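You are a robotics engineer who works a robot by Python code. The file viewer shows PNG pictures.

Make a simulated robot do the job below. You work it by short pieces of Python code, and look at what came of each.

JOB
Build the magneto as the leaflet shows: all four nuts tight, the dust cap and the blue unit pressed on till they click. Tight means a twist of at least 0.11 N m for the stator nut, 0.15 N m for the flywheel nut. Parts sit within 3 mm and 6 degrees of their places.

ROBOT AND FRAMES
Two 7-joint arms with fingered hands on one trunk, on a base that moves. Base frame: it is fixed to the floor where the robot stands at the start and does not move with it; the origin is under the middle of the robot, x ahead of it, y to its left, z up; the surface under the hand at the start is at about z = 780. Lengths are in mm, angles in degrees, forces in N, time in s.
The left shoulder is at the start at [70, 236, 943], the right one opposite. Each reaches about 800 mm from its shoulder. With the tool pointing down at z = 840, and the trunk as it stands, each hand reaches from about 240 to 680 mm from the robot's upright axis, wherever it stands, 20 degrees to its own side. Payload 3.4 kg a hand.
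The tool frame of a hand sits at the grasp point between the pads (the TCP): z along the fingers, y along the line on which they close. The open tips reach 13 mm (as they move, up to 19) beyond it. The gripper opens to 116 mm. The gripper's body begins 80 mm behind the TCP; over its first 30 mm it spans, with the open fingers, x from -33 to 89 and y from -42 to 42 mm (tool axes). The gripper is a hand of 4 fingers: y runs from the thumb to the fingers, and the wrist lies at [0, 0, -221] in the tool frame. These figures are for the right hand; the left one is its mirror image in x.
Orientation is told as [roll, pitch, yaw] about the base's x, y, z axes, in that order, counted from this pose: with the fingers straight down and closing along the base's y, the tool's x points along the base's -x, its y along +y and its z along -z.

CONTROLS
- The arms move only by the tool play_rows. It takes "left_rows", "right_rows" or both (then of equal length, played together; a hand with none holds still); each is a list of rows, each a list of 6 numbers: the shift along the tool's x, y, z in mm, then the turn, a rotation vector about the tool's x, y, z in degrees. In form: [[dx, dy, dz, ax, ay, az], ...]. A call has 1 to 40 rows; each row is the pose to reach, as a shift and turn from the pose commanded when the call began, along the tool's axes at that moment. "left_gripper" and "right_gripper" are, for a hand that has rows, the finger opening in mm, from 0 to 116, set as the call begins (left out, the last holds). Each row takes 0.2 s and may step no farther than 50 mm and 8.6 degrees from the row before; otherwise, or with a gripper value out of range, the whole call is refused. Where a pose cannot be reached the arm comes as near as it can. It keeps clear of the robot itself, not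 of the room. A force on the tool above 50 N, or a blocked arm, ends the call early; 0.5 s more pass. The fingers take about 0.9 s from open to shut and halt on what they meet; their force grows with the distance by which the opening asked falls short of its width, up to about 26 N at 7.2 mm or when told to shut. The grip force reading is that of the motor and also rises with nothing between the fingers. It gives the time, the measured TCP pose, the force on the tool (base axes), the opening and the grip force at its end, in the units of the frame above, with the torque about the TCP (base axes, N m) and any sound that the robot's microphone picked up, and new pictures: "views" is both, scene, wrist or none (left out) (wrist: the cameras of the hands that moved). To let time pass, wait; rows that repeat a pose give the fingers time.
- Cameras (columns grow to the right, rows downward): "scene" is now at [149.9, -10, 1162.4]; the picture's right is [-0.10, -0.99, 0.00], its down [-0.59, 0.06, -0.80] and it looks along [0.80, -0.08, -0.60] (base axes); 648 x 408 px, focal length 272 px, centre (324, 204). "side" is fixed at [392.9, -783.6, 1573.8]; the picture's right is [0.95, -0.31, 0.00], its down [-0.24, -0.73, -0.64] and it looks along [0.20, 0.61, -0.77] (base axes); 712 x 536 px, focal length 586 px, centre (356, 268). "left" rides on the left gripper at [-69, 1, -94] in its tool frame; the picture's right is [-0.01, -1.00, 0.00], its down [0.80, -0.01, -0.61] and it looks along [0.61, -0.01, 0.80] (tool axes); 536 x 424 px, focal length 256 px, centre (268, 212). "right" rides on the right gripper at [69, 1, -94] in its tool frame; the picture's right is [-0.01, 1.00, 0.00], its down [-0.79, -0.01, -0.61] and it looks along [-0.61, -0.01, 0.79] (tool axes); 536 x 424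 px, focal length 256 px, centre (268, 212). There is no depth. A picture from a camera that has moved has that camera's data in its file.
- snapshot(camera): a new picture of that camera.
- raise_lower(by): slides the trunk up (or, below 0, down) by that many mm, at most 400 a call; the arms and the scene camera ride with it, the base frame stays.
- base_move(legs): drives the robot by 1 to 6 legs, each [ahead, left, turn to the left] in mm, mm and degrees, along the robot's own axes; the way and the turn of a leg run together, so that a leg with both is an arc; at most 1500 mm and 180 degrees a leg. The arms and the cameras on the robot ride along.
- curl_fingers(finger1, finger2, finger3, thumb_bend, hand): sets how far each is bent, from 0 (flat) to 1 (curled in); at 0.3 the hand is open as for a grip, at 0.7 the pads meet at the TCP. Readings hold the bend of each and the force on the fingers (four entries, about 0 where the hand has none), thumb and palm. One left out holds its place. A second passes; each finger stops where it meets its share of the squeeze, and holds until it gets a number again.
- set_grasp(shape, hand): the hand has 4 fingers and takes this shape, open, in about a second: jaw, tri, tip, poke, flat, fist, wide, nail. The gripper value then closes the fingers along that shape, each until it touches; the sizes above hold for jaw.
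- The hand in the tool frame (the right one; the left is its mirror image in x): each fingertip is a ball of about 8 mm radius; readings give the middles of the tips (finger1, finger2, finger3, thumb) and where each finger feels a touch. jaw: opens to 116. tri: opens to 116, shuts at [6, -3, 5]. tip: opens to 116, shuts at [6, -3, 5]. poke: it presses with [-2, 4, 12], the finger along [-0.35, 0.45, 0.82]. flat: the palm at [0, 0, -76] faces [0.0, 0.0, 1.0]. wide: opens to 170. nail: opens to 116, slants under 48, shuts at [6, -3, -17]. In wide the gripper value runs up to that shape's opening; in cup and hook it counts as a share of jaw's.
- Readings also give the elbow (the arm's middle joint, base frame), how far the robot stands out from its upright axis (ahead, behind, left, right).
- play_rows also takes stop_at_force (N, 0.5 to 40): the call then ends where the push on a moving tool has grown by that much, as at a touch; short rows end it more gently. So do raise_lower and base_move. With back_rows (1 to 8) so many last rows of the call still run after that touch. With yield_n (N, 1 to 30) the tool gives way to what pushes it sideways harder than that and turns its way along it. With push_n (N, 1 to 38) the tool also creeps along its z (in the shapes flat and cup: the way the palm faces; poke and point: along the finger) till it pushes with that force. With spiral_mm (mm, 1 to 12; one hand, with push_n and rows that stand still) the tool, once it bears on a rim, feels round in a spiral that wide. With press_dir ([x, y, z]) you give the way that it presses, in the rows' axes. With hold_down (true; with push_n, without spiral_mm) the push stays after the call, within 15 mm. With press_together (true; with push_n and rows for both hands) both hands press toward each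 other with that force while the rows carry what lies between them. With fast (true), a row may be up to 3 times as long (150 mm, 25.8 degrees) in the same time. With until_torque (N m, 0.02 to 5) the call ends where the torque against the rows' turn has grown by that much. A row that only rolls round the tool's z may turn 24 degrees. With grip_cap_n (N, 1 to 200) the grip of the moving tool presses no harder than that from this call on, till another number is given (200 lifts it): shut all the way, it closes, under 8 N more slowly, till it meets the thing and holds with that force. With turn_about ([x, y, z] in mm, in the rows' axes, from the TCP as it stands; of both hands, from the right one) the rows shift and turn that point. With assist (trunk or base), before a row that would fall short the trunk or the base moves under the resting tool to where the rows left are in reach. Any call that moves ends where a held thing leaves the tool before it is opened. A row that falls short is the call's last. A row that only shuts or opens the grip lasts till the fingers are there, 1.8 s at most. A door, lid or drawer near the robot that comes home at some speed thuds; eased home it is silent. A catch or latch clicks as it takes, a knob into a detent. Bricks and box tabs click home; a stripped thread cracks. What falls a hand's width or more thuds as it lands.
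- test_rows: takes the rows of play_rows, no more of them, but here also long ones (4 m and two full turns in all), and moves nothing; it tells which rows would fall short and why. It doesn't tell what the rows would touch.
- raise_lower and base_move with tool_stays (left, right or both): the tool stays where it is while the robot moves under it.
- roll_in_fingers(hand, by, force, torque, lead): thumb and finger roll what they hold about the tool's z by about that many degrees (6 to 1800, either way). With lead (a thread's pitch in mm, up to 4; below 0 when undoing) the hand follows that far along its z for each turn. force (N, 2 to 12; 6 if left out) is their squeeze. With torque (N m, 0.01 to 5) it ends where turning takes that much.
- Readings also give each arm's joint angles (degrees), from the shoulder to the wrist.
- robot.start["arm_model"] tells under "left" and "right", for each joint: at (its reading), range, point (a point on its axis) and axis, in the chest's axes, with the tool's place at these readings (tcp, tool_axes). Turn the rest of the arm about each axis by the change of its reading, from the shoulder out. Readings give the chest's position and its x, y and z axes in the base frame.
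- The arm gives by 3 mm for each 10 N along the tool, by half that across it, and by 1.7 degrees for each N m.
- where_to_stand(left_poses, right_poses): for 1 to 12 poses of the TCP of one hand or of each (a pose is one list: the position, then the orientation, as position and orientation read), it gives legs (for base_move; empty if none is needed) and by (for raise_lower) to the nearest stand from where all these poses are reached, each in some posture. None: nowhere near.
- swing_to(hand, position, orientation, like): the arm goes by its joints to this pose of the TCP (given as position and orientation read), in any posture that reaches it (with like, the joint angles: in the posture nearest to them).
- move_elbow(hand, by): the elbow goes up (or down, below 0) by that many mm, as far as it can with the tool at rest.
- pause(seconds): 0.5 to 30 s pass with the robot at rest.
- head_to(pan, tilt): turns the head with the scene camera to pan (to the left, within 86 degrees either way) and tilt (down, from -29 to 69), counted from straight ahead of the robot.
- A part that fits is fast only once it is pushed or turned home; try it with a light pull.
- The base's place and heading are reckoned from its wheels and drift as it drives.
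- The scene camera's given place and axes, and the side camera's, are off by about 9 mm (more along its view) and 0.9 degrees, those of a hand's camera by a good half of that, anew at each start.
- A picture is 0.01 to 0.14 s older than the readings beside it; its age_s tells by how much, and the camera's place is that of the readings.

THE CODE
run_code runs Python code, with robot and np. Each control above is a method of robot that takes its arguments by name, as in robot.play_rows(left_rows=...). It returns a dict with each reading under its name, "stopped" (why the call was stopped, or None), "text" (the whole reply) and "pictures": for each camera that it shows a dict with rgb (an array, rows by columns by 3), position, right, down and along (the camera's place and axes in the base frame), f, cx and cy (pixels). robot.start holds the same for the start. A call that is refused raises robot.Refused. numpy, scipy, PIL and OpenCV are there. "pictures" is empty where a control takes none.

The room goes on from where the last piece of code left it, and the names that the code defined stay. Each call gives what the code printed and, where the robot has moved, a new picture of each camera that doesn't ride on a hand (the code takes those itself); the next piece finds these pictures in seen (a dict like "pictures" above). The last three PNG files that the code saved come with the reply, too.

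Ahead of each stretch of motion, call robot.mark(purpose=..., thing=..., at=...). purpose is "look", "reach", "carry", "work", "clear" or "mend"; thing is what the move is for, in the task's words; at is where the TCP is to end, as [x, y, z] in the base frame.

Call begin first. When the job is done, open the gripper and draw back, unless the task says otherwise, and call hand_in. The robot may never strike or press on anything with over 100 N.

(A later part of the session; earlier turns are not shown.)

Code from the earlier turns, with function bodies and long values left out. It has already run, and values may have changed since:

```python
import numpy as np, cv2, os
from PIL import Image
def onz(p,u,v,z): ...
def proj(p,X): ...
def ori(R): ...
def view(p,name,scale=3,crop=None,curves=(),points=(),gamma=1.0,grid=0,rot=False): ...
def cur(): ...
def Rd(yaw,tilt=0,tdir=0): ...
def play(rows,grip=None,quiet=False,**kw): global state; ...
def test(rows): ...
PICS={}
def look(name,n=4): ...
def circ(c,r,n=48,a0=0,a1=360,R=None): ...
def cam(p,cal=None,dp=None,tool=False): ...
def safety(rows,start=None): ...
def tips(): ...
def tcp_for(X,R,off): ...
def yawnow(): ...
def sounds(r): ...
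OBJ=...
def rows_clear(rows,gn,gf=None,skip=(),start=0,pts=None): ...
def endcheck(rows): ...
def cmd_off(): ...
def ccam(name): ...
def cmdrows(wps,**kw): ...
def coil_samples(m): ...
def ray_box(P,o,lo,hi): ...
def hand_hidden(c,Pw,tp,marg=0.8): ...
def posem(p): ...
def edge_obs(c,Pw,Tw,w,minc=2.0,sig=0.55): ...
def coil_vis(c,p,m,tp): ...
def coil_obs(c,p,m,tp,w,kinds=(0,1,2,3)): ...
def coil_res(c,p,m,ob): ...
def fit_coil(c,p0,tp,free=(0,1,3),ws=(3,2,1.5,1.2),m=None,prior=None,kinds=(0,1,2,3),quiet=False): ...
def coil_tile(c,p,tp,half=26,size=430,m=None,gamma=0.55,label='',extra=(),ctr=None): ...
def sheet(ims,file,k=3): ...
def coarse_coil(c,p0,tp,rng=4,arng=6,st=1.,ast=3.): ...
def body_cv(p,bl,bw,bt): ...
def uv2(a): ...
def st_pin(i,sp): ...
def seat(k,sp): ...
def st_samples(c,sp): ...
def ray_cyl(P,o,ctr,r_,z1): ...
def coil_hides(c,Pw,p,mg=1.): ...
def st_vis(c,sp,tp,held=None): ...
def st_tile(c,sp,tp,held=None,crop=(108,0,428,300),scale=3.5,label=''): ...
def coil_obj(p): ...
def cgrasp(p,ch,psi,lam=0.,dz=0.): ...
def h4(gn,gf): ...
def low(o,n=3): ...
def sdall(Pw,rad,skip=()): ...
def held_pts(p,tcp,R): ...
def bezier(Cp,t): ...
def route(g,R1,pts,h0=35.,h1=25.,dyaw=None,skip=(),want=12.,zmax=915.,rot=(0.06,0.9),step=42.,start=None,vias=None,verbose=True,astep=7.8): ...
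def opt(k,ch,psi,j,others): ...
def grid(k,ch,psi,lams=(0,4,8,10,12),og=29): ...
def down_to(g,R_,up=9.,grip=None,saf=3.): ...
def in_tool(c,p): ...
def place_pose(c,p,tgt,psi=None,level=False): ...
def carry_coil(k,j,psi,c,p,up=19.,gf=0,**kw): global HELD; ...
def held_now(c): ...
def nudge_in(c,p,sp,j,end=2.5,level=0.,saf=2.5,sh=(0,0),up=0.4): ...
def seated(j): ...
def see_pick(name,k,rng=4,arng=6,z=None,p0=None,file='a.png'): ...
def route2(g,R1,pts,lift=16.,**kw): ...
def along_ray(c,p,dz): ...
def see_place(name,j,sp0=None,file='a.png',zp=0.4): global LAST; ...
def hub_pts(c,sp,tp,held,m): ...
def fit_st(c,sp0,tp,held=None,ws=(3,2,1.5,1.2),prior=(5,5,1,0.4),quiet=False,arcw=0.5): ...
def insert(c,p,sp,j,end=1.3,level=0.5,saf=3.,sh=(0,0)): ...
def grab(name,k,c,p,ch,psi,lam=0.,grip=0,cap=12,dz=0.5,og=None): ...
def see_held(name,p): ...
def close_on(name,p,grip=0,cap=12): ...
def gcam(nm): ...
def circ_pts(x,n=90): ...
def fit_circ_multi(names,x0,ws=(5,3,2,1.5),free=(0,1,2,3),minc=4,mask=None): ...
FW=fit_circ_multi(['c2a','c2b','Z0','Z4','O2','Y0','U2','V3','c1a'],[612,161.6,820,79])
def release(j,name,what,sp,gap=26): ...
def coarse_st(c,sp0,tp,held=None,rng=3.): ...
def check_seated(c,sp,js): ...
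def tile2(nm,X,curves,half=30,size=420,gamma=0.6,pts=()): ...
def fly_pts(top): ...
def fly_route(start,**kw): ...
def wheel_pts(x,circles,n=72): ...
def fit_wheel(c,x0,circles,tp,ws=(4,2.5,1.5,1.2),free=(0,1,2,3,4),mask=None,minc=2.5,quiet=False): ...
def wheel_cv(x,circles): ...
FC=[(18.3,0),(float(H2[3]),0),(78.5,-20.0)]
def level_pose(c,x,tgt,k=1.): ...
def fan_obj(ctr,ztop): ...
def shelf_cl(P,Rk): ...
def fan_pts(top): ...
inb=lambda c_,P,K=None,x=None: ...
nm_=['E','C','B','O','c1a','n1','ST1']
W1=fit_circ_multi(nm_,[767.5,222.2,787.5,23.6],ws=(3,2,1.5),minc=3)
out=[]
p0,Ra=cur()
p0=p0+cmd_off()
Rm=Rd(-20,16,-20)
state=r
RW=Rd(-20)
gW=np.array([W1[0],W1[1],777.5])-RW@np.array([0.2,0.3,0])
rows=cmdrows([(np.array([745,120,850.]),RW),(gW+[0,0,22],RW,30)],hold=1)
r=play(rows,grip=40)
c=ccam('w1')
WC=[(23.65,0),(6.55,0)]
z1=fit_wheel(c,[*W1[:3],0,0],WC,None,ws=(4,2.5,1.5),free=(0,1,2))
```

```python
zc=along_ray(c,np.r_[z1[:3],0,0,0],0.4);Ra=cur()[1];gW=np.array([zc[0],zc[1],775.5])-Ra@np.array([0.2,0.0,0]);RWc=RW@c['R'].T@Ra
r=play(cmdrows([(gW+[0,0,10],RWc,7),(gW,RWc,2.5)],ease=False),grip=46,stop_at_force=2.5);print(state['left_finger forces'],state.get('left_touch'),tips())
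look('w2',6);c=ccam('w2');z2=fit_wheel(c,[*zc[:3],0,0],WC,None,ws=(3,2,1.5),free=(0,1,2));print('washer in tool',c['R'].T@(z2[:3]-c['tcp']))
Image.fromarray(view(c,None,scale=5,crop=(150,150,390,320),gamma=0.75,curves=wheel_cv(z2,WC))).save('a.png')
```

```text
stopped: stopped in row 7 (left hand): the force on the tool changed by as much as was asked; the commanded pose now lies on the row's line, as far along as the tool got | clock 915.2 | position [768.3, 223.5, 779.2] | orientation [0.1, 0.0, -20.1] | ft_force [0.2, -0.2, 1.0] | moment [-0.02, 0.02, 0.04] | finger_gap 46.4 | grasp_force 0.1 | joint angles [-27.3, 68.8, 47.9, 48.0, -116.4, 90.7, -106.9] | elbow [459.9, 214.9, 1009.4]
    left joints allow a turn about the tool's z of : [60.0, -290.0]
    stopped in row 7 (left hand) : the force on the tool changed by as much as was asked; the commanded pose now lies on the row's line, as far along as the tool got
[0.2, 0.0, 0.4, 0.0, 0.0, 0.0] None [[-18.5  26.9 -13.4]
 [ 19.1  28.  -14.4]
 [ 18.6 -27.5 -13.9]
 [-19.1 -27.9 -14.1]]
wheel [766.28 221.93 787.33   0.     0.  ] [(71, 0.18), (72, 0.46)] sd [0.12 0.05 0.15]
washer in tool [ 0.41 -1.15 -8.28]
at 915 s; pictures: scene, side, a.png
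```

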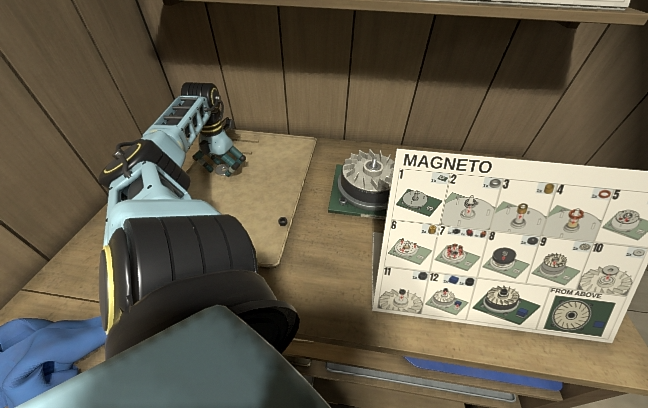

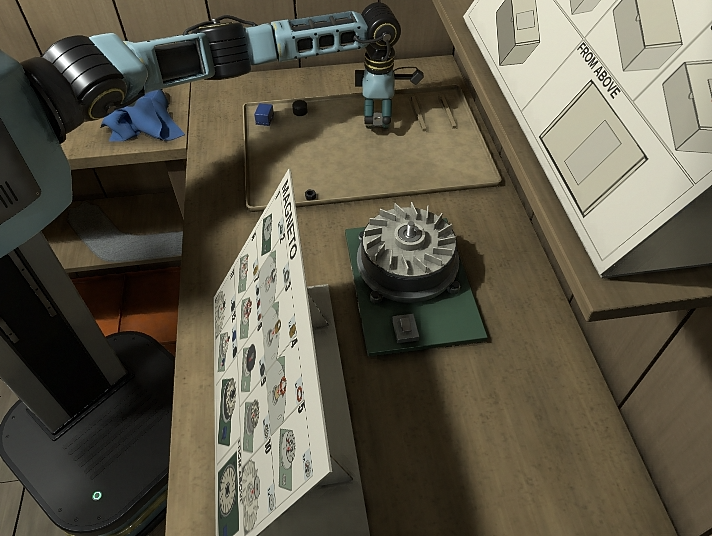

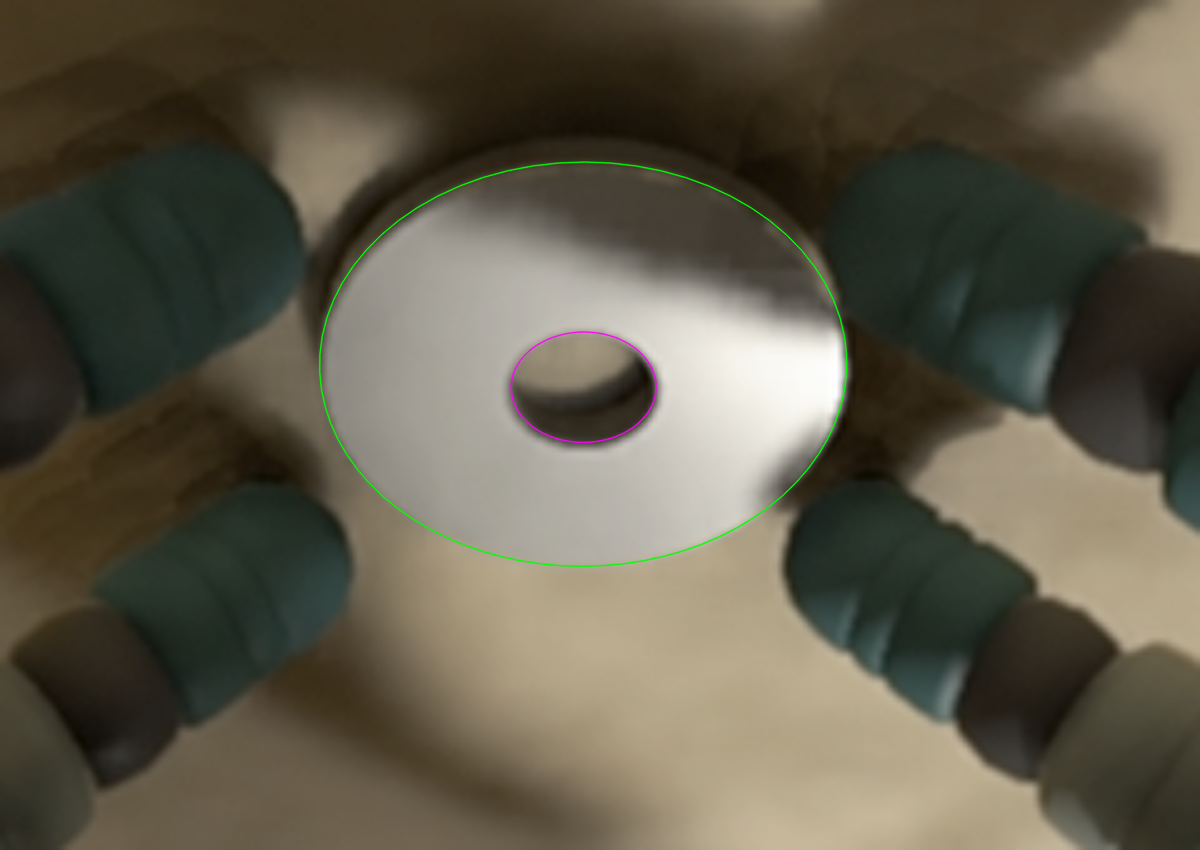

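```python
r=play([[0.]*6]*6,grip=37,push_n=3,grip_cap_n=6);print(state['left_finger forces'],state.get('left_touch'),tips())
look('w3',4);c=cam(PICS['w3']);z3=fit_wheel(c,z2,WC,None,ws=(3,2,1.5),free=(0,1,2));print('washer in tool',c['R'].T@(z3[:3]-c['tcp']))
Image.fromarray(view(c,None,scale=5,crop=(150,150,390,320),gamma=0.75,curves=wheel_cv(z3,WC))).save('a.png')
```

```text
stopped: None | clock 916.9 | position [767.5, 222.9, 776.2] | orientation [0.1, -0.1, -20.1] | ft_force [-1.5, 0.8, 3.9] | moment [0.02, -0.02, 0.03] | finger_gap 36.0 | grasp_force 0.0 | joint angles [-26.7, 68.9, 46.8, 47.3, -116.1, 89.9, -107.2] | elbow [462.3, 211.1, 1010.6]
    left_mean force : [-0.1, 0.07, 0.7]
    left_touch : [[-17.9, 24.5, -6.9], [19.2, 23.4, -7.2], [19.2, -24.3, -6.9], [-15.6, -23.7, -6.8]]
    right_mean force : [-0.12, -0.34, -0.24]
    left joints allow a turn about the tool's z of : [60.0, -290.0]
[1.1, 1.0, 0.8, 0.0, 0.9, 0.0] [[-17.9, 24.5, -6.9], [19.2, 23.4, -7.2], [19.2, -24.3, -6.9], [-15.6, -23.7, -6.8]] [[-18.5  24.7 -17.4]
 [ 19.1  25.5 -17. ]
 [ 19.1 -25.1 -17.5]
 [-18.6 -25.6 -17.4]]
wheel [767.61 222.43 787.55   0.     0.  ] [(65, 0.17), (72, 0.38)] sd [0.12 0.05 0.14]
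washer in tool [  0.15  -1.26 -11.42]
at 917 s; pictures: scene, side, a.png
```

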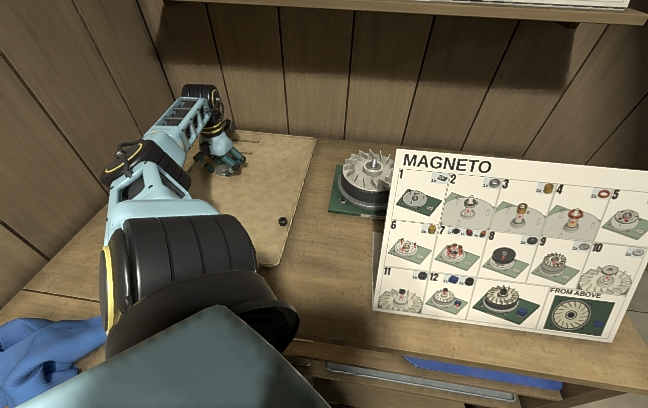

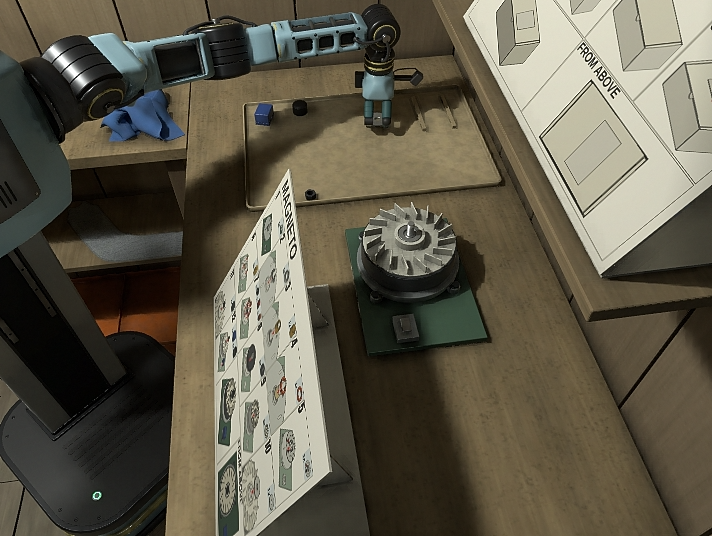

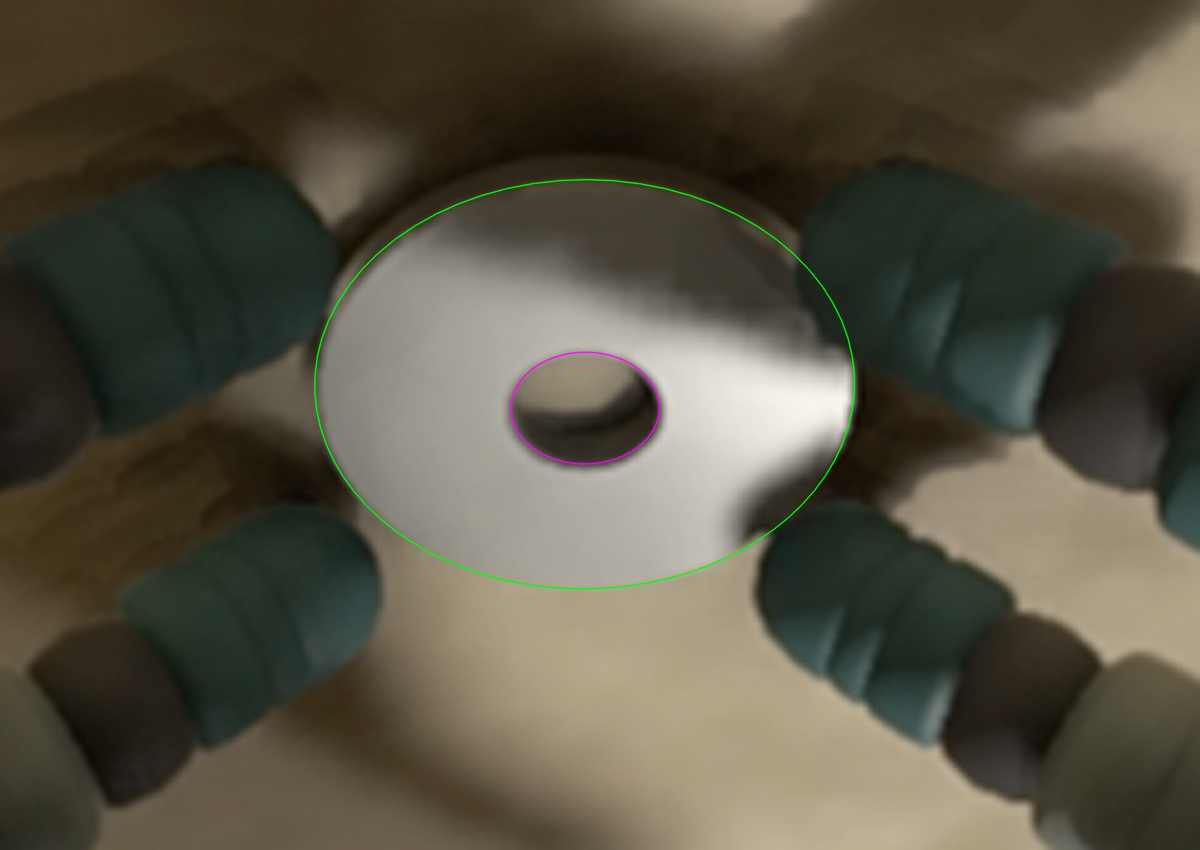

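```python
r=play([[0.]*6]*6,grip=0,push_n=3,grip_cap_n=6);print(state['left_finger forces'],tips())
look('w4',4);c=cam(PICS['w4']);z4=fit_wheel(c,z3,WC,None,ws=(3,2,1.5));print('washer in tool',c['R'].T@(z4[:3]-c['tcp']))
Image.fromarray(view(c,None,scale=5,crop=(150,150,390,320),gamma=0.75,curves=wheel_cv(z4,WC))).save('a.png')
```

```text
stopped: None | clock 918.3 | position [767.4, 222.8, 775.7] | orientation [0.1, 0.0, -20.1] | ft_force [0.9, -0.3, 2.2] | moment [0.0, 0.03, 0.0] | finger_gap 25.5 | grasp_force 6.1 | joint angles [-27.0, 68.8, 47.1, 47.5, -116.2, 90.0, -107.1] | elbow [461.9, 216.8, 1009.0]
    left_mean force : [-0.02, -0.08, 2.81]
    left_touch : [[-13.9, 16.7, -11.4], [13.3, 17.3, -10.1], [14.4, -18.4, -9.6], [-14.8, -18.4, -10.1]]
    right_mean force : [-0.09, 0.22, -0.14]
    left joints allow a turn about the tool's z of : [60.0, -290.0]
[4.9, 5.5, 5.2, 0.0, 5.6, 0.1] [[-18.9  19.6 -17.4]
 [ 19.6  21.3 -18.7]
 [ 18.3 -20.1 -18.2]
 [-19.4 -19.6 -17.3]]
wheel [767.45 223.17 787.87  -0.01   0.07] [(52, 0.12), (72, 0.28)] sd [0.18 0.08 0.22 0.3  0.26]
washer in tool [  0.18   0.34 -12.01]
at 918 s; pictures: scene, side, a.png
```

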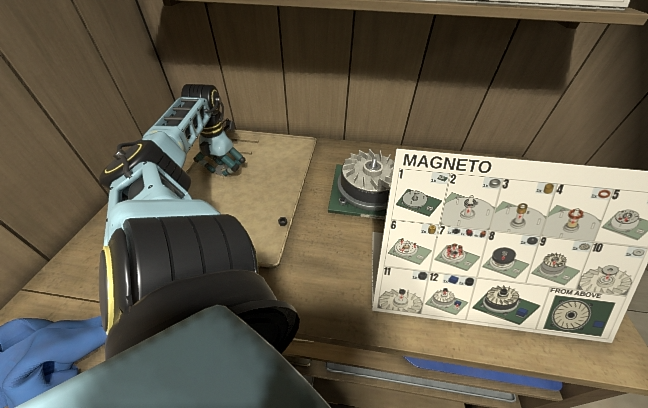

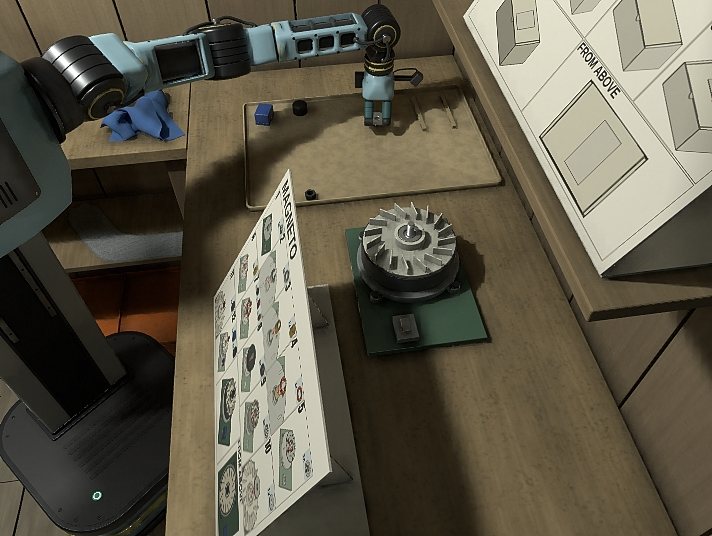

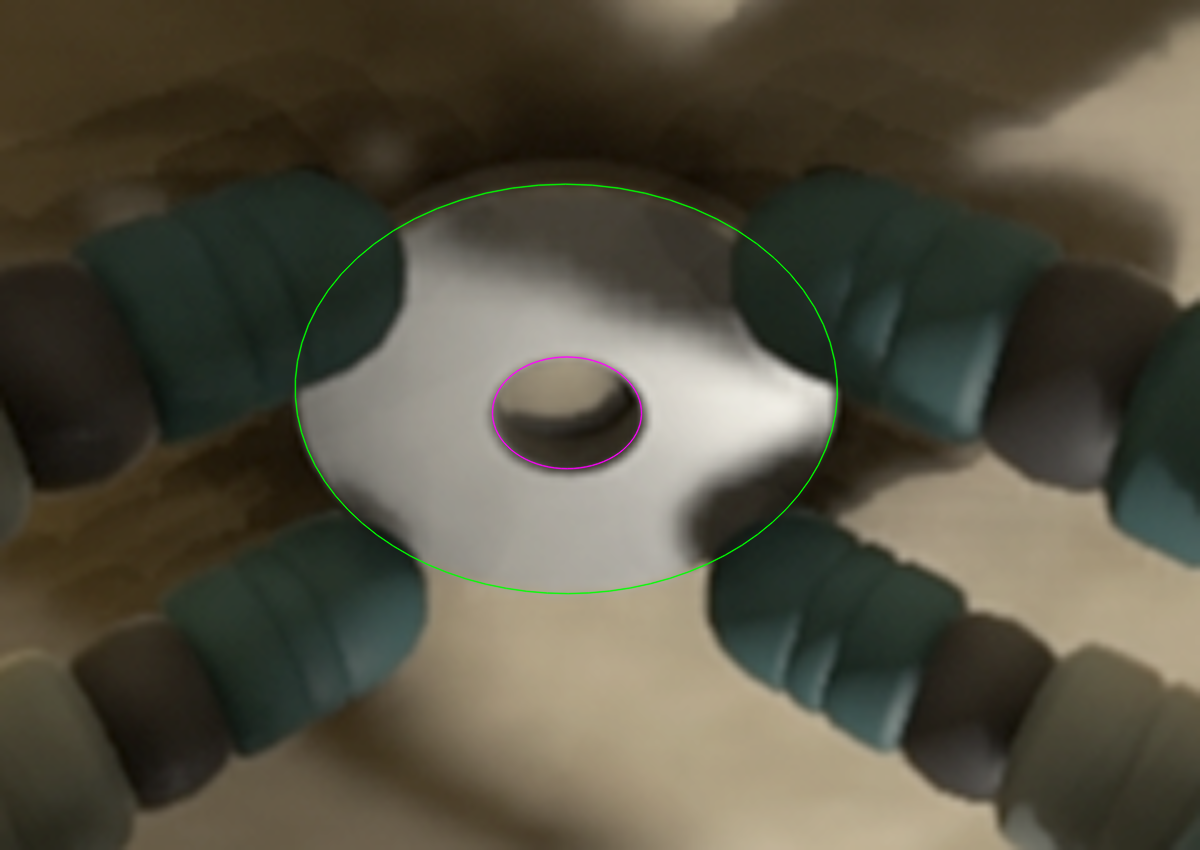

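```python
robot.mark(purpose="carry",thing="washer onto the shaft",at=[676,-191,866])
r=play([[0,0,-8.,0,0,0],[0,0,-16.,0,0,0],[0,0,-24.,0,0,0]]);print(state['left_finger forces'],tips())
look('w5',4);c=ccam('w5');z5=fit_wheel(c,z4+[0,0,23,0,0],WC,None,ws=(4,2,1.5));print('washer in tool',c['R'].T@(z5[:3]-c['tcp']))
Image.fromarray(view(c,None,scale=5,crop=(150,150,390,320),gamma=0.75,curves=wheel_cv(z5,WC))).save('a.png')
```

```text
stopped: None | clock 919.4 | position [768.4, 221.7, 797.4] | orientation [0.1, -0.1, -20.1] | ft_force [-0.2, -0.4, -0.6] | moment [0.01, -0.03, -0.01] | finger_gap 25.2 | grasp_force 6.2 | joint angles [-29.6, 69.4, 52.1, 49.7, -117.0, 93.3, -106.4] | elbow [458.9, 214.8, 1017.1]
    left_touch : [[-13.9, 16.9, -10.1], [13.8, 18.9, -9.5], [14.7, -17.7, -10.2], [-13.7, -18.7, -9.9]]
    left joints allow a turn about the tool's z of : [60.0, -290.0]
[5.0, 5.5, 5.6, 0.0, 5.6, 0.0] [[-18.9  19.6 -17.4]
 [ 19.6  21.3 -18.7]
 [ 18.3 -20.1 -18.2]
 [-19.4 -19.6 -17.3]]
wheel [766.15 223.41 808.57   0.55   0.06] [(49, 0.39), (69, 0.66)] sd [0.32 0.14 0.4  0.49 0.42]
washer in tool [  1.17   0.53 -10.47]
at 919 s; pictures: scene, side, a.png
```

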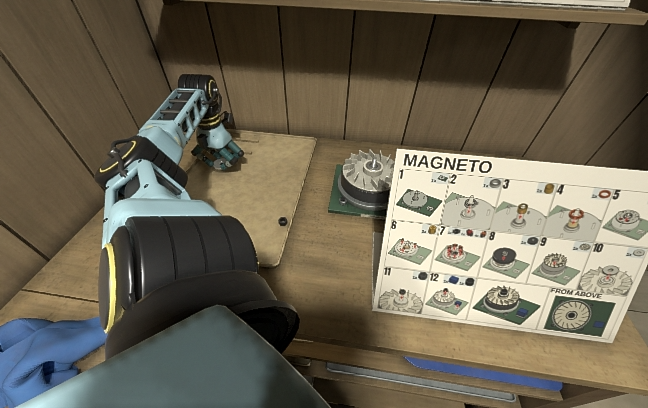

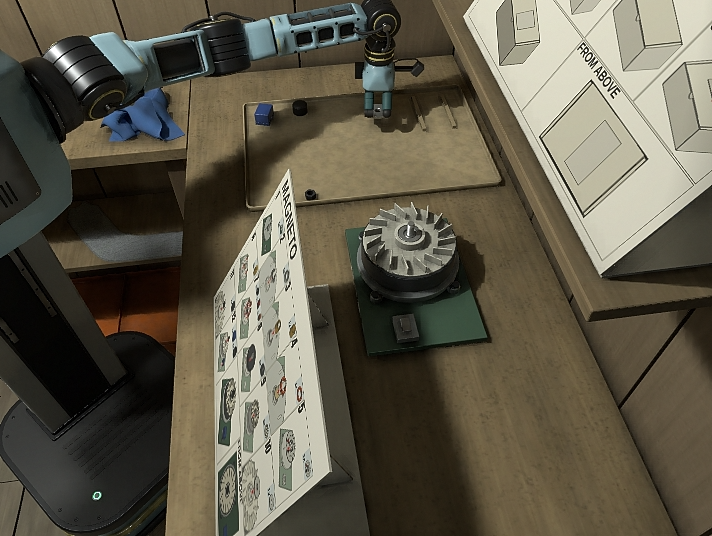

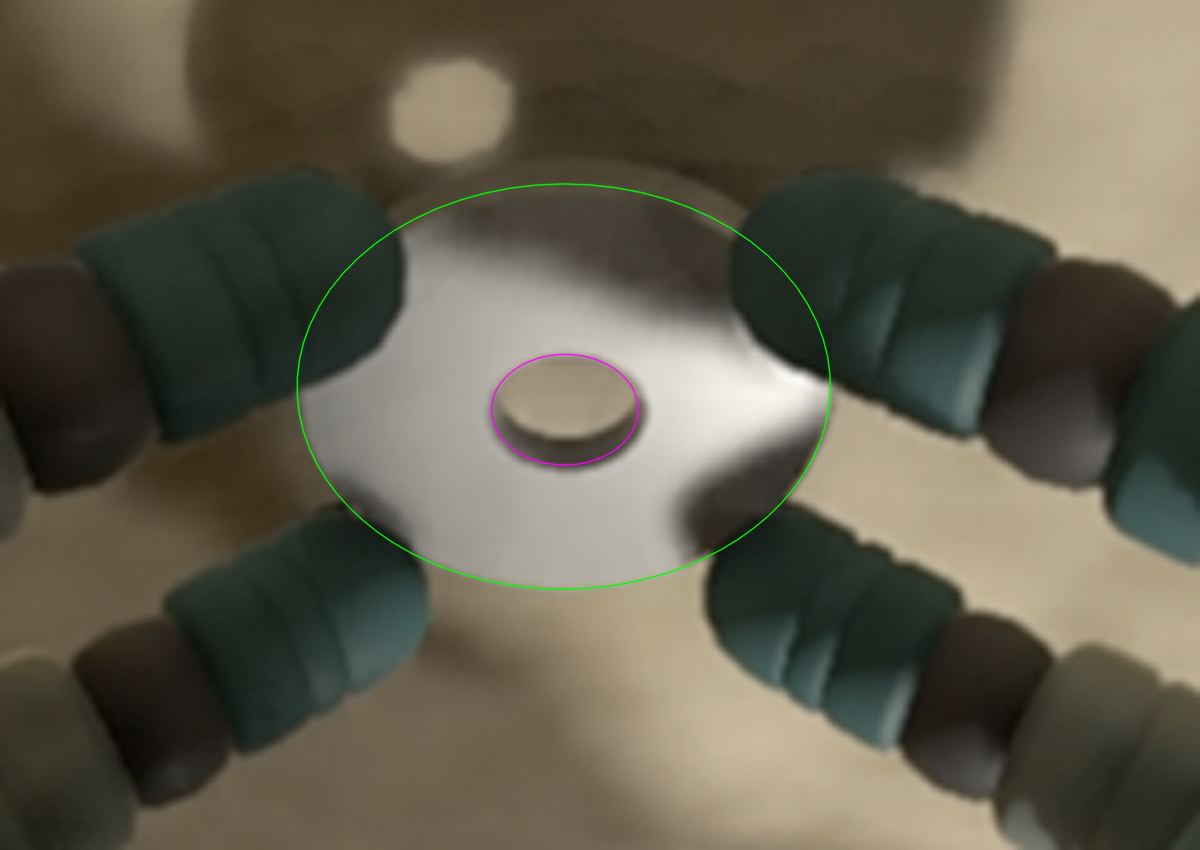

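```python
import inspect
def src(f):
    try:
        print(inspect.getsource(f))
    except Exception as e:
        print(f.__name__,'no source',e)
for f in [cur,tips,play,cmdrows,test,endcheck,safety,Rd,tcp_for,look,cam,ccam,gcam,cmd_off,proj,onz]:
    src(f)
```

```text
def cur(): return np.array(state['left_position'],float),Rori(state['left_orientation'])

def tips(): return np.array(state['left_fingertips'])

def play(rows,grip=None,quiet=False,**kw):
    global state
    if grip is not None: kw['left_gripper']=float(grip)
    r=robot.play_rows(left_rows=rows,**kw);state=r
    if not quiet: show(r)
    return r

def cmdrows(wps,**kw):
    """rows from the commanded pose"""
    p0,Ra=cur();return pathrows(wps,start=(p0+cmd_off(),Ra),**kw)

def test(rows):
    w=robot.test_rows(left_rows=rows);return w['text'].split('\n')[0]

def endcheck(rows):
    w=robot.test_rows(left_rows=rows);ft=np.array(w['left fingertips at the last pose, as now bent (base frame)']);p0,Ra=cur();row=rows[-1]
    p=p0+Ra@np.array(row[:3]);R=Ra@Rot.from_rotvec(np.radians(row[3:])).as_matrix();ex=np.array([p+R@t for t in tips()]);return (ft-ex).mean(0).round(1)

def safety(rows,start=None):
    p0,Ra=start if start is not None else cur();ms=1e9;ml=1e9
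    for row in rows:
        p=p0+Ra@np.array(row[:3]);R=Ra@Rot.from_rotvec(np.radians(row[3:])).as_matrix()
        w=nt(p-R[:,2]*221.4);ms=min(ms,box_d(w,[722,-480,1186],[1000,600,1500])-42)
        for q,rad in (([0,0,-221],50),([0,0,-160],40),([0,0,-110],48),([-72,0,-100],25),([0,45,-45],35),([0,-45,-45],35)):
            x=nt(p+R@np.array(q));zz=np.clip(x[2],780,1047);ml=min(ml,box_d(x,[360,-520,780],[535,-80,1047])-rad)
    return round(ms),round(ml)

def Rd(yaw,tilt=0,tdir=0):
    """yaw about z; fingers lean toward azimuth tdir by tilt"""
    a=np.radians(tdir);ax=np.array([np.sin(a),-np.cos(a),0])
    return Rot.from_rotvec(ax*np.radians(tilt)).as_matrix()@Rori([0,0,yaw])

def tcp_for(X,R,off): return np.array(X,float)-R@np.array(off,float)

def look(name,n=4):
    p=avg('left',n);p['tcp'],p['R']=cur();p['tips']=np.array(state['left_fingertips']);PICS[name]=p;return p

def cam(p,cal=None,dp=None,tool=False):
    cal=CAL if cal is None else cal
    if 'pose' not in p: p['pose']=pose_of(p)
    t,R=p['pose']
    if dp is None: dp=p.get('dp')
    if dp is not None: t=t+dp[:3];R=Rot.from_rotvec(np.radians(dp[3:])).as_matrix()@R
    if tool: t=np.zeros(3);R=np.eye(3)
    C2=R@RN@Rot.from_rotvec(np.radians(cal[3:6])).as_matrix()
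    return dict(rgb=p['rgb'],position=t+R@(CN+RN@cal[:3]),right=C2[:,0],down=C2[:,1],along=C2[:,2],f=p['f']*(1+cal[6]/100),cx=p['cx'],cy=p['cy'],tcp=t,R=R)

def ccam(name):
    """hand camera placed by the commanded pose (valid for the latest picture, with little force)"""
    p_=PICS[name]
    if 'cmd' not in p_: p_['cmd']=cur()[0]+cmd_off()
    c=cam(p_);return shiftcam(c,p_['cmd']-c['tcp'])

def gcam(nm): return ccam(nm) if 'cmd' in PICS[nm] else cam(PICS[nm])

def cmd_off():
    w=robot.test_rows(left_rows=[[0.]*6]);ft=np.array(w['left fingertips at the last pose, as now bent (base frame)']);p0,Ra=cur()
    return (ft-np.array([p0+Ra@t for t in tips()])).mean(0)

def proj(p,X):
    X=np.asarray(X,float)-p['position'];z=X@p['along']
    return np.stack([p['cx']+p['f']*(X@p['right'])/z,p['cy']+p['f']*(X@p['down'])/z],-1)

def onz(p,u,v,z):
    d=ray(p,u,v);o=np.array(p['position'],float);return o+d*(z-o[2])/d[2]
at 919 s; pictures: none, as the robot has not moved
```

```python
OBJ.pop('wash',None)
print(state['left_finger forces'],tips(),cur()[0],cmd_off(),yawnow())
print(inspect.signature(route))
WOFF=np.array([0.2,0.34,-12.0])
ang=np.radians(np.arange(0,360,30))
held=np.array([[WOFF[0]+22*np.cos(a),WOFF[1]+22*np.sin(a),-10,2.5] for a in ang]+[[WOFF[0]+12*np.cos(a),WOFF[1]+12*np.sin(a),-10,2.5] for a in ang]+[[0,0,-10,2.5]])
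hp,tag=h4(30,30)
hp=hp.copy();hp[:,2]-=14   # nail shape: tips are higher
ptsW=np.vstack([hp,held])
print(hp[:,2].max(),hp.shape)
for yaw in (-20,-35,-50):
    R1=Rd(yaw);g=tcp_for([676.2,-190.9,911.],R1,WOFF)
    try:
        rows=route2(g,R1,ptsW,lift=16.,h0=50.,h1=5.,want=8.,zmax=912.)
        print(yaw,g,len(rows),safety(rows))
        print(robot.test_rows(left_rows=rows)['text'][:600])
    except Exception as e: print(yaw,'ERR',e)
```

```text
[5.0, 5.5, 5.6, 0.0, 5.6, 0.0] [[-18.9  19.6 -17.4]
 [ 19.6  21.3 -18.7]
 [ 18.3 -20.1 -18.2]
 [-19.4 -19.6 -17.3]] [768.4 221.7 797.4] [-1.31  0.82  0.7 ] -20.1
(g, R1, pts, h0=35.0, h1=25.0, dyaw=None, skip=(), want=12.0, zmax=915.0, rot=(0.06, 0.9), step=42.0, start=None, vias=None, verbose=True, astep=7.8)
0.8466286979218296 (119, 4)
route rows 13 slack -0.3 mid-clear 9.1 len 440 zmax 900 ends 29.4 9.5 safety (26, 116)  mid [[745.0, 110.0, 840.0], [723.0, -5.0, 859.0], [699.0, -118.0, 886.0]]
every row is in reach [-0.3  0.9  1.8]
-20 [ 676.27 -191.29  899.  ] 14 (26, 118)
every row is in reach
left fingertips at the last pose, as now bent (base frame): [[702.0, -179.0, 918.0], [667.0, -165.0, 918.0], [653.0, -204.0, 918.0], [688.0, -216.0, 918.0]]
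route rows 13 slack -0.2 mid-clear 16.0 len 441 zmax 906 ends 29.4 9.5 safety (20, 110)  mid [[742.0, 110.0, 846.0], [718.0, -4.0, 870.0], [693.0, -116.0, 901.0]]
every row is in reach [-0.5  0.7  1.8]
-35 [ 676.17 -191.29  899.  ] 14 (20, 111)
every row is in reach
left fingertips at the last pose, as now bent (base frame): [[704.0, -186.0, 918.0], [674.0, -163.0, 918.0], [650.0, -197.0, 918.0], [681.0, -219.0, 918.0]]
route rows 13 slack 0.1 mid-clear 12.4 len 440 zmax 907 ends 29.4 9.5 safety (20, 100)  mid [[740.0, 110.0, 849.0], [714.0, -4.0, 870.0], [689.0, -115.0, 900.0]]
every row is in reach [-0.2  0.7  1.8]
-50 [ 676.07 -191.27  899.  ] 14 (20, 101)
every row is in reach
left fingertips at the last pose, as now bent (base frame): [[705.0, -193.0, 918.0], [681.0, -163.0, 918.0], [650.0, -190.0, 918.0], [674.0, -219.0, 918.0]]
at 919 s; pictures: scene, side
```

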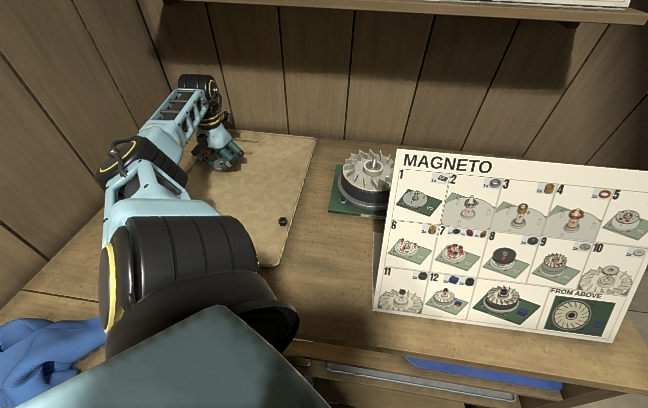

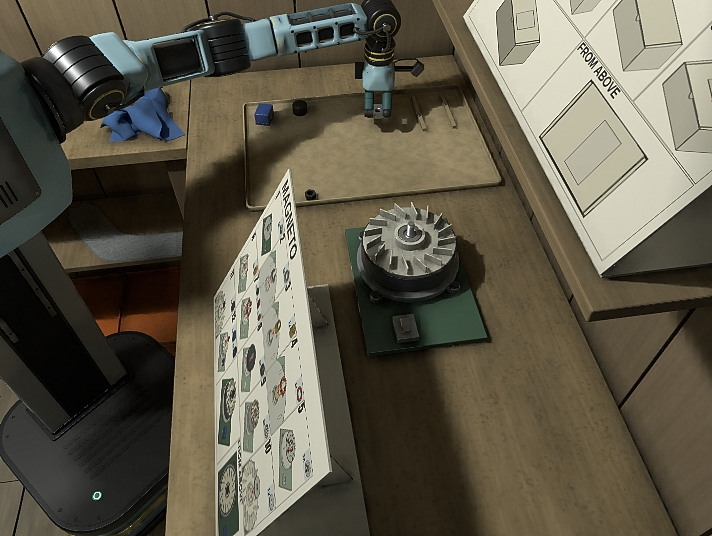

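```python
R1=Rd(-20);g=tcp_for([676.2,-190.9,911.],R1,WOFF)
rows=route2(g,R1,ptsW,lift=16.,h0=60.,h1=12.,want=11.,zmax=910.)
robot.mark(purpose='carry',thing='washer',at=[676.3,-191.3,864.5])
r=play(rows);sounds(r)
print(state['left_finger forces'],tips().tolist())
look('w6',5);c=ccam('w6')
Wc=c['tcp']+c['R']@WOFF
print(c['tcp'],Wc)
S=np.array([676.2,-190.9,895.5])
sheet([tile2(c,Wc,[],half=32,size=600),tile2(c,Wc,[circ(Wc,23.65),circ(Wc,6.55),circ(S,5.35),circ([S[0],S[1],872.6],18.3),circ([S[0],S[1],870.9],24.9)],half=32,size=600)],'a.png',2)
view(c,'b.png',2,gamma=0.7)
```

```text
route rows 13 slack -0.1 mid-clear 15.6 len 447 zmax 909 ends 29.4 9.5 safety (21, 114)  mid [[740.0, 111.0, 853.0], [710.0, -3.0, 873.0], [683.0, -116.0, 901.0]]
every row is in reach [-0.3  0.9  1.8]
stopped: None | clock 922.8 | position [678.0, -191.1, 900.6] | orientation [0.2, 0.4, -20.0] | ft_force [0.5, 0.3, 0.5] | moment [-0.02, -0.01, 0.02] | finger_gap 24.6 | grasp_force 5.5 | joint angles [-48.5, 123.7, 31.1, 72.7, -61.8, 76.9, -49.9] | elbow [504.5, 55.1, 1178.7]
    left_touch : [[-13.9, 17.9, -10.2], [14.3, 17.6, -10.2], [14.2, -17.8, -9.2], [-14.7, -16.8, -9.0]]
    left joints allow a turn about the tool's z of : [120.0, -240.0]
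[3.6, 4.2, 3.9, 0.0, 3.9, 0.0] [[-18.9, 19.6, -17.4], [18.7, 19.4, -17.7], [18.3, -20.1, -18.2], [-19.4, -19.6, -17.3]]
[ 676.91 -190.87  900.35] [ 676.91 -190.54  912.36]
at 923 s; pictures: scene, side, a.png, b.png
```

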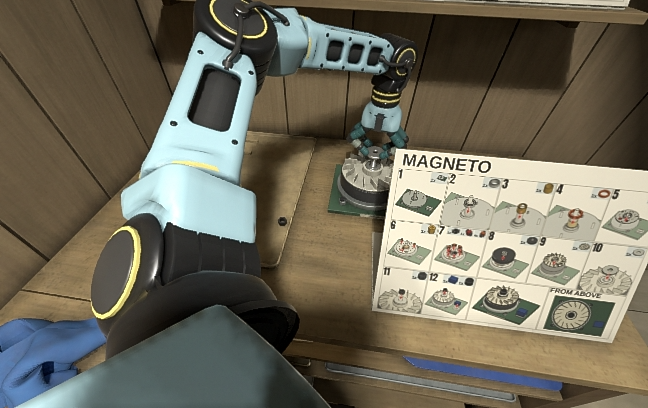

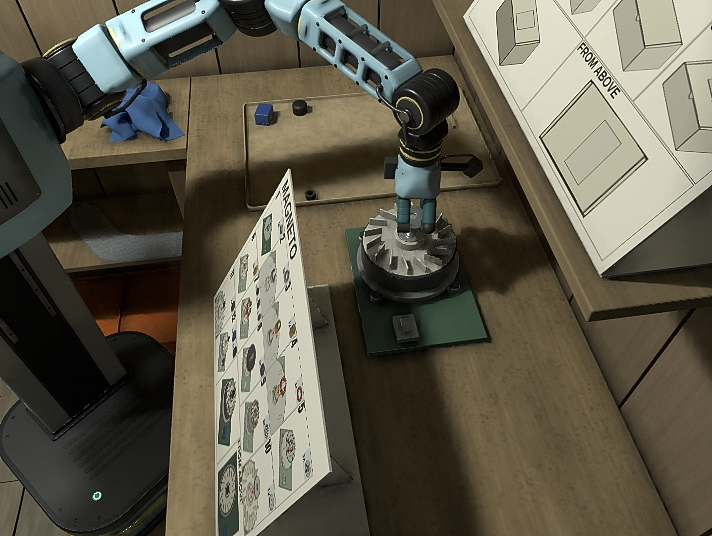

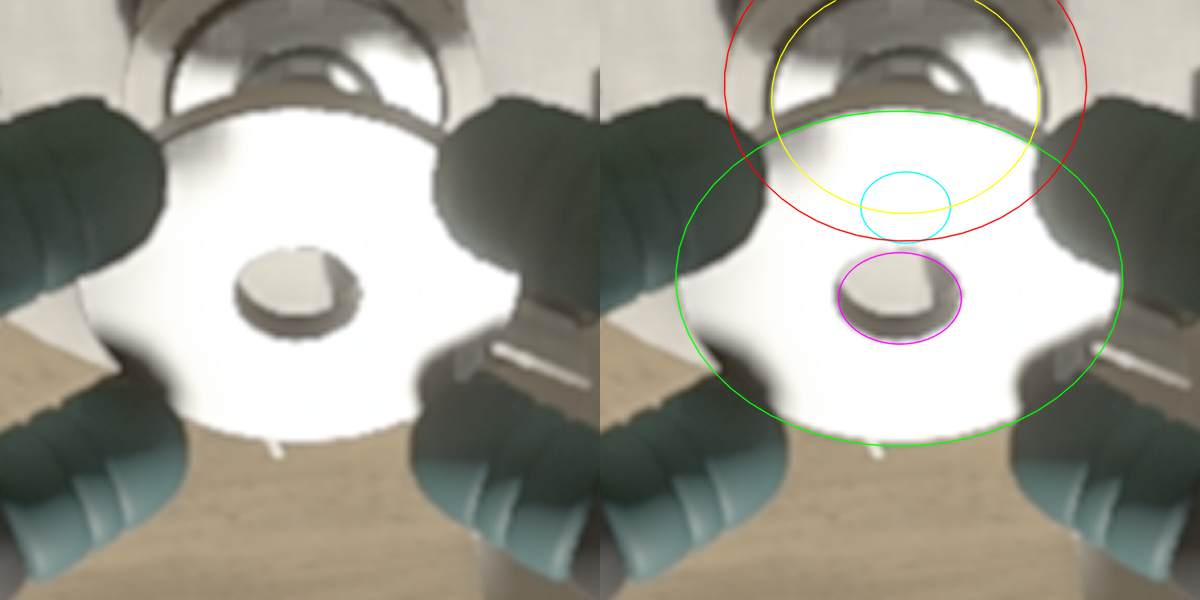

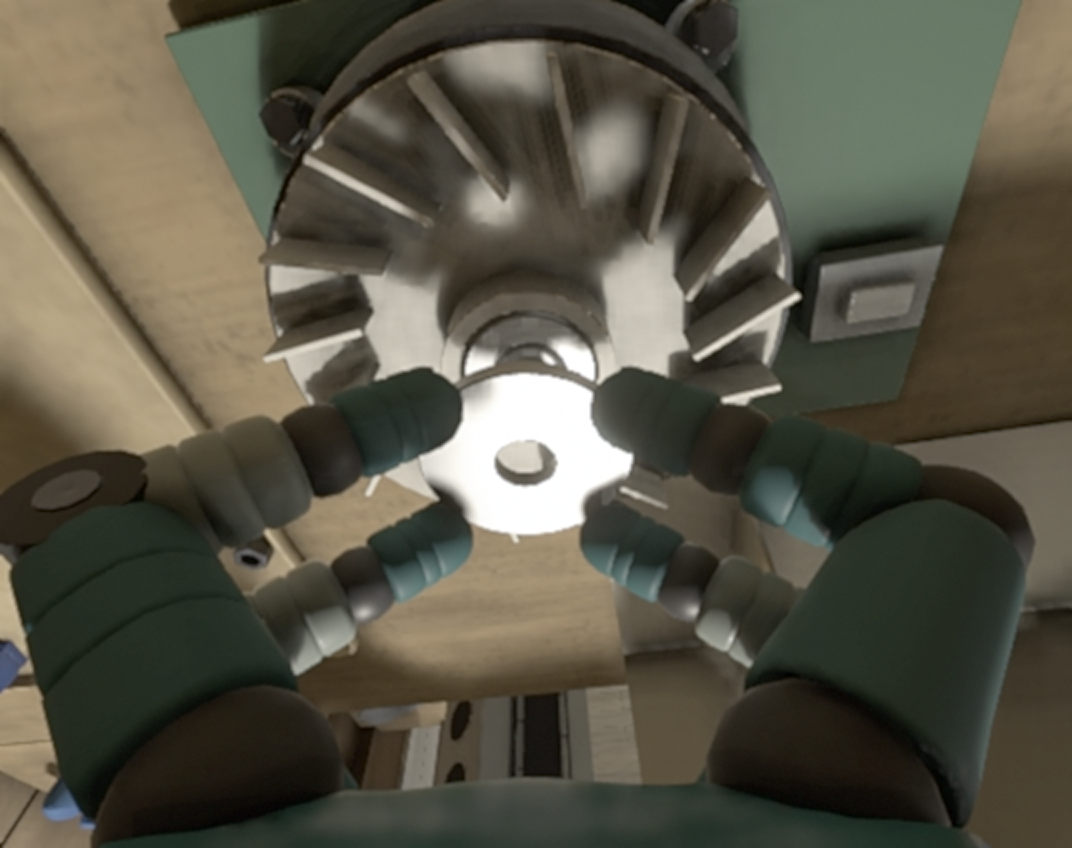

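```python
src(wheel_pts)
tp=PICS['w6']['tips']
xw=fit_wheel(c,[*Wc,0,0],WC,tp,free=(0,1,2,3,4))
xw2=fit_wheel(c,[*Wc,0,0],WC,tp,free=(0,1,2))
xw3=fit_wheel(c,[*Wc,0,0],WC,tp,free=(0,1))
def mk(c_,P,K,x):
    # keep only what is not hidden behind the washer
    o=c_['position'];d=P-o;ok=np.ones(len(P),bool)
    for z in (xw[2],xw[2]-4.2):
        Q=o+d*((z-o[2])/d[:,2])[:,None];ok&=np.linalg.norm(Q[:,:2]-xw[:2],axis=1)>25.
    return ok
HC=[(18.3,0),(24.9,-1.7)]
xh=fit_wheel(c,[676.2,-190.9,872.6,0,0],HC,tp,free=(0,1),mask=mk)
xh2=fit_wheel(c,[676.2,-190.9,872.6,0,0],HC,tp,free=(0,1,2),mask=mk)
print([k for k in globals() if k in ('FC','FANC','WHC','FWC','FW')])
sheet([tile2(c,Wc,wheel_cv(xw,WC),half=30,size=600),tile2(c,[676.2,-190.9,872.6],wheel_cv(xh,HC),half=32,size=600)],'a.png',2)
```

```text
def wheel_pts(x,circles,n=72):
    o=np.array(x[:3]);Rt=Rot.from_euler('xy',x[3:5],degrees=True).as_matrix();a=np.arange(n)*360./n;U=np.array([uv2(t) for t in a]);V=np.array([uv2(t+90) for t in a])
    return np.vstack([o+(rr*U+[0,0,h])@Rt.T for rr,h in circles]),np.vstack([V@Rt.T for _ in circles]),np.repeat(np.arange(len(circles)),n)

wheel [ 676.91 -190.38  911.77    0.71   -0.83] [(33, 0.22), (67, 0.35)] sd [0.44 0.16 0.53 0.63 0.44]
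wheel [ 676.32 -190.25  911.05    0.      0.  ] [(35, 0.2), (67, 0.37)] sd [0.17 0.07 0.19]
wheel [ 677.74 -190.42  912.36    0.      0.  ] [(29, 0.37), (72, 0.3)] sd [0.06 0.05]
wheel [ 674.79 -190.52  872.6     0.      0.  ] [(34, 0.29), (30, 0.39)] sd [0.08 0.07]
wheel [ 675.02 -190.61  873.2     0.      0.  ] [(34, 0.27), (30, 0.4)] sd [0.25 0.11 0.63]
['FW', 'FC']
at 923 s; pictures: a.png
```

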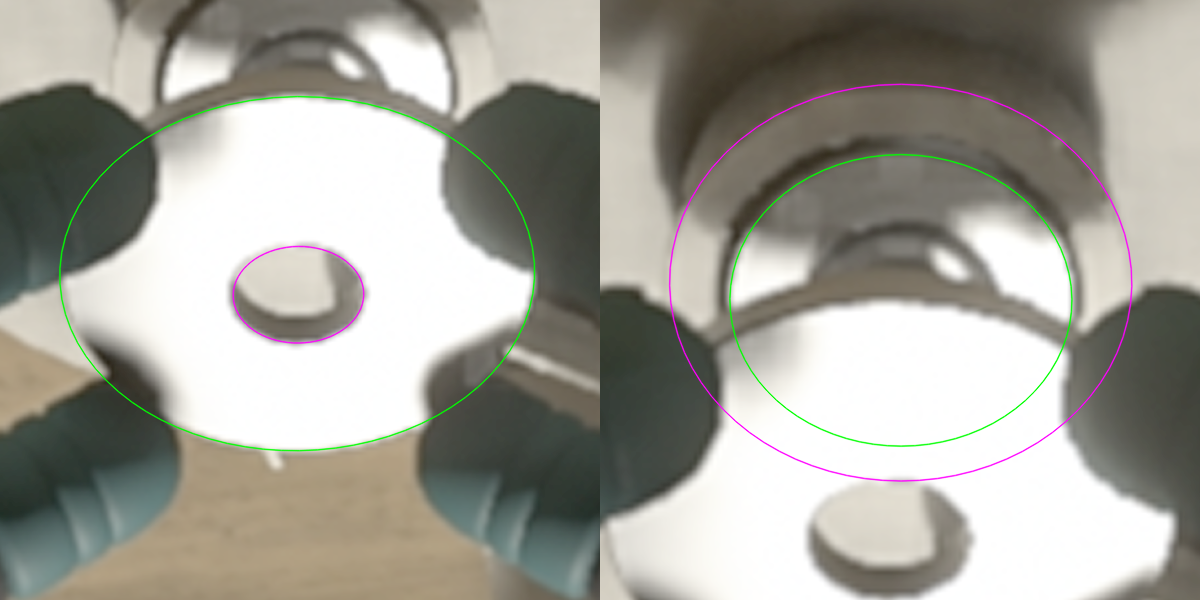

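```python
print(FC,FW)
print(c['R'].T@np.array([0,0,-1.]),ori(c['R']))
HC2=[(18.3,0),(24.9,-1.7),(76.3,-17.6)]
x1=fit_wheel(c,[675,-190.6,872.6,0,0],HC2,tp,free=(0,1,2,3,4),mask=mk)
x1b=fit_wheel(c,[675,-190.6,872.6,0,0],HC2,tp,free=(0,1),mask=mk)
for nm in ['n6','n7','n8','w1']:
    cc=gcam(nm);print(nm,cc['tcp'].round(1),ori(cc['R']))
    try: fit_wheel(cc,[676,-190.9,872.6,0,0],HC,PICS[nm]['tips'],free=(0,1))
    except Exception as e: print(e)
view(c,'a.png',2,curves=wheel_cv(x1b,HC2),gamma=0.7)
```

```text
[(18.3, 0), (10.402841308548556, 0), (78.5, -20.0)] [612.35 161.47 818.98  78.47]
[-0.01 -0.    1.  ] [  0.12   0.39 -20.  ]
wheel [ 675.02 -190.55  873.21    0.32   -0.17] [(34, 0.24), (30, 0.41), (39, 0.28)] sd [0.08 0.06 0.17 0.12 0.2 ]
wheel [ 674.92 -190.51  872.6     0.      0.  ] [(34, 0.22), (30, 0.52), (36, 0.49)] sd [0.05 0.05]
n6 [ 688.5 -195.2  907.9] [  0.07 -27.   -20.21]
wheel [ 675.69 -190.36  872.6     0.      0.  ] [(56, 0.36), (20, 0.64)] sd [0.09 0.08]
n7 [ 689.3 -195.9  879.7] [ -0.03 -26.37 -20.1 ]
wheel [ 676.13 -191.59  872.6     0.      0.  ] [(72, 0.2), (52, 0.45)] sd [0.05 0.05]
n8 [ 689.6 -195.2  879.8] [ -0.03 -26.51 -20.13]
wheel [ 676.06 -190.42  872.6     0.      0.  ] [(72, 0.2), (71, 0.39)] sd [0.04 0.04]
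w1 [768.8 221.1 799.4] [ -0.01  -0.29 -20.1 ]
wheel [ 676.  -190.9  872.6    0.     0. ] [] sd [0. 0.]
at 923 s; pictures: a.png
```

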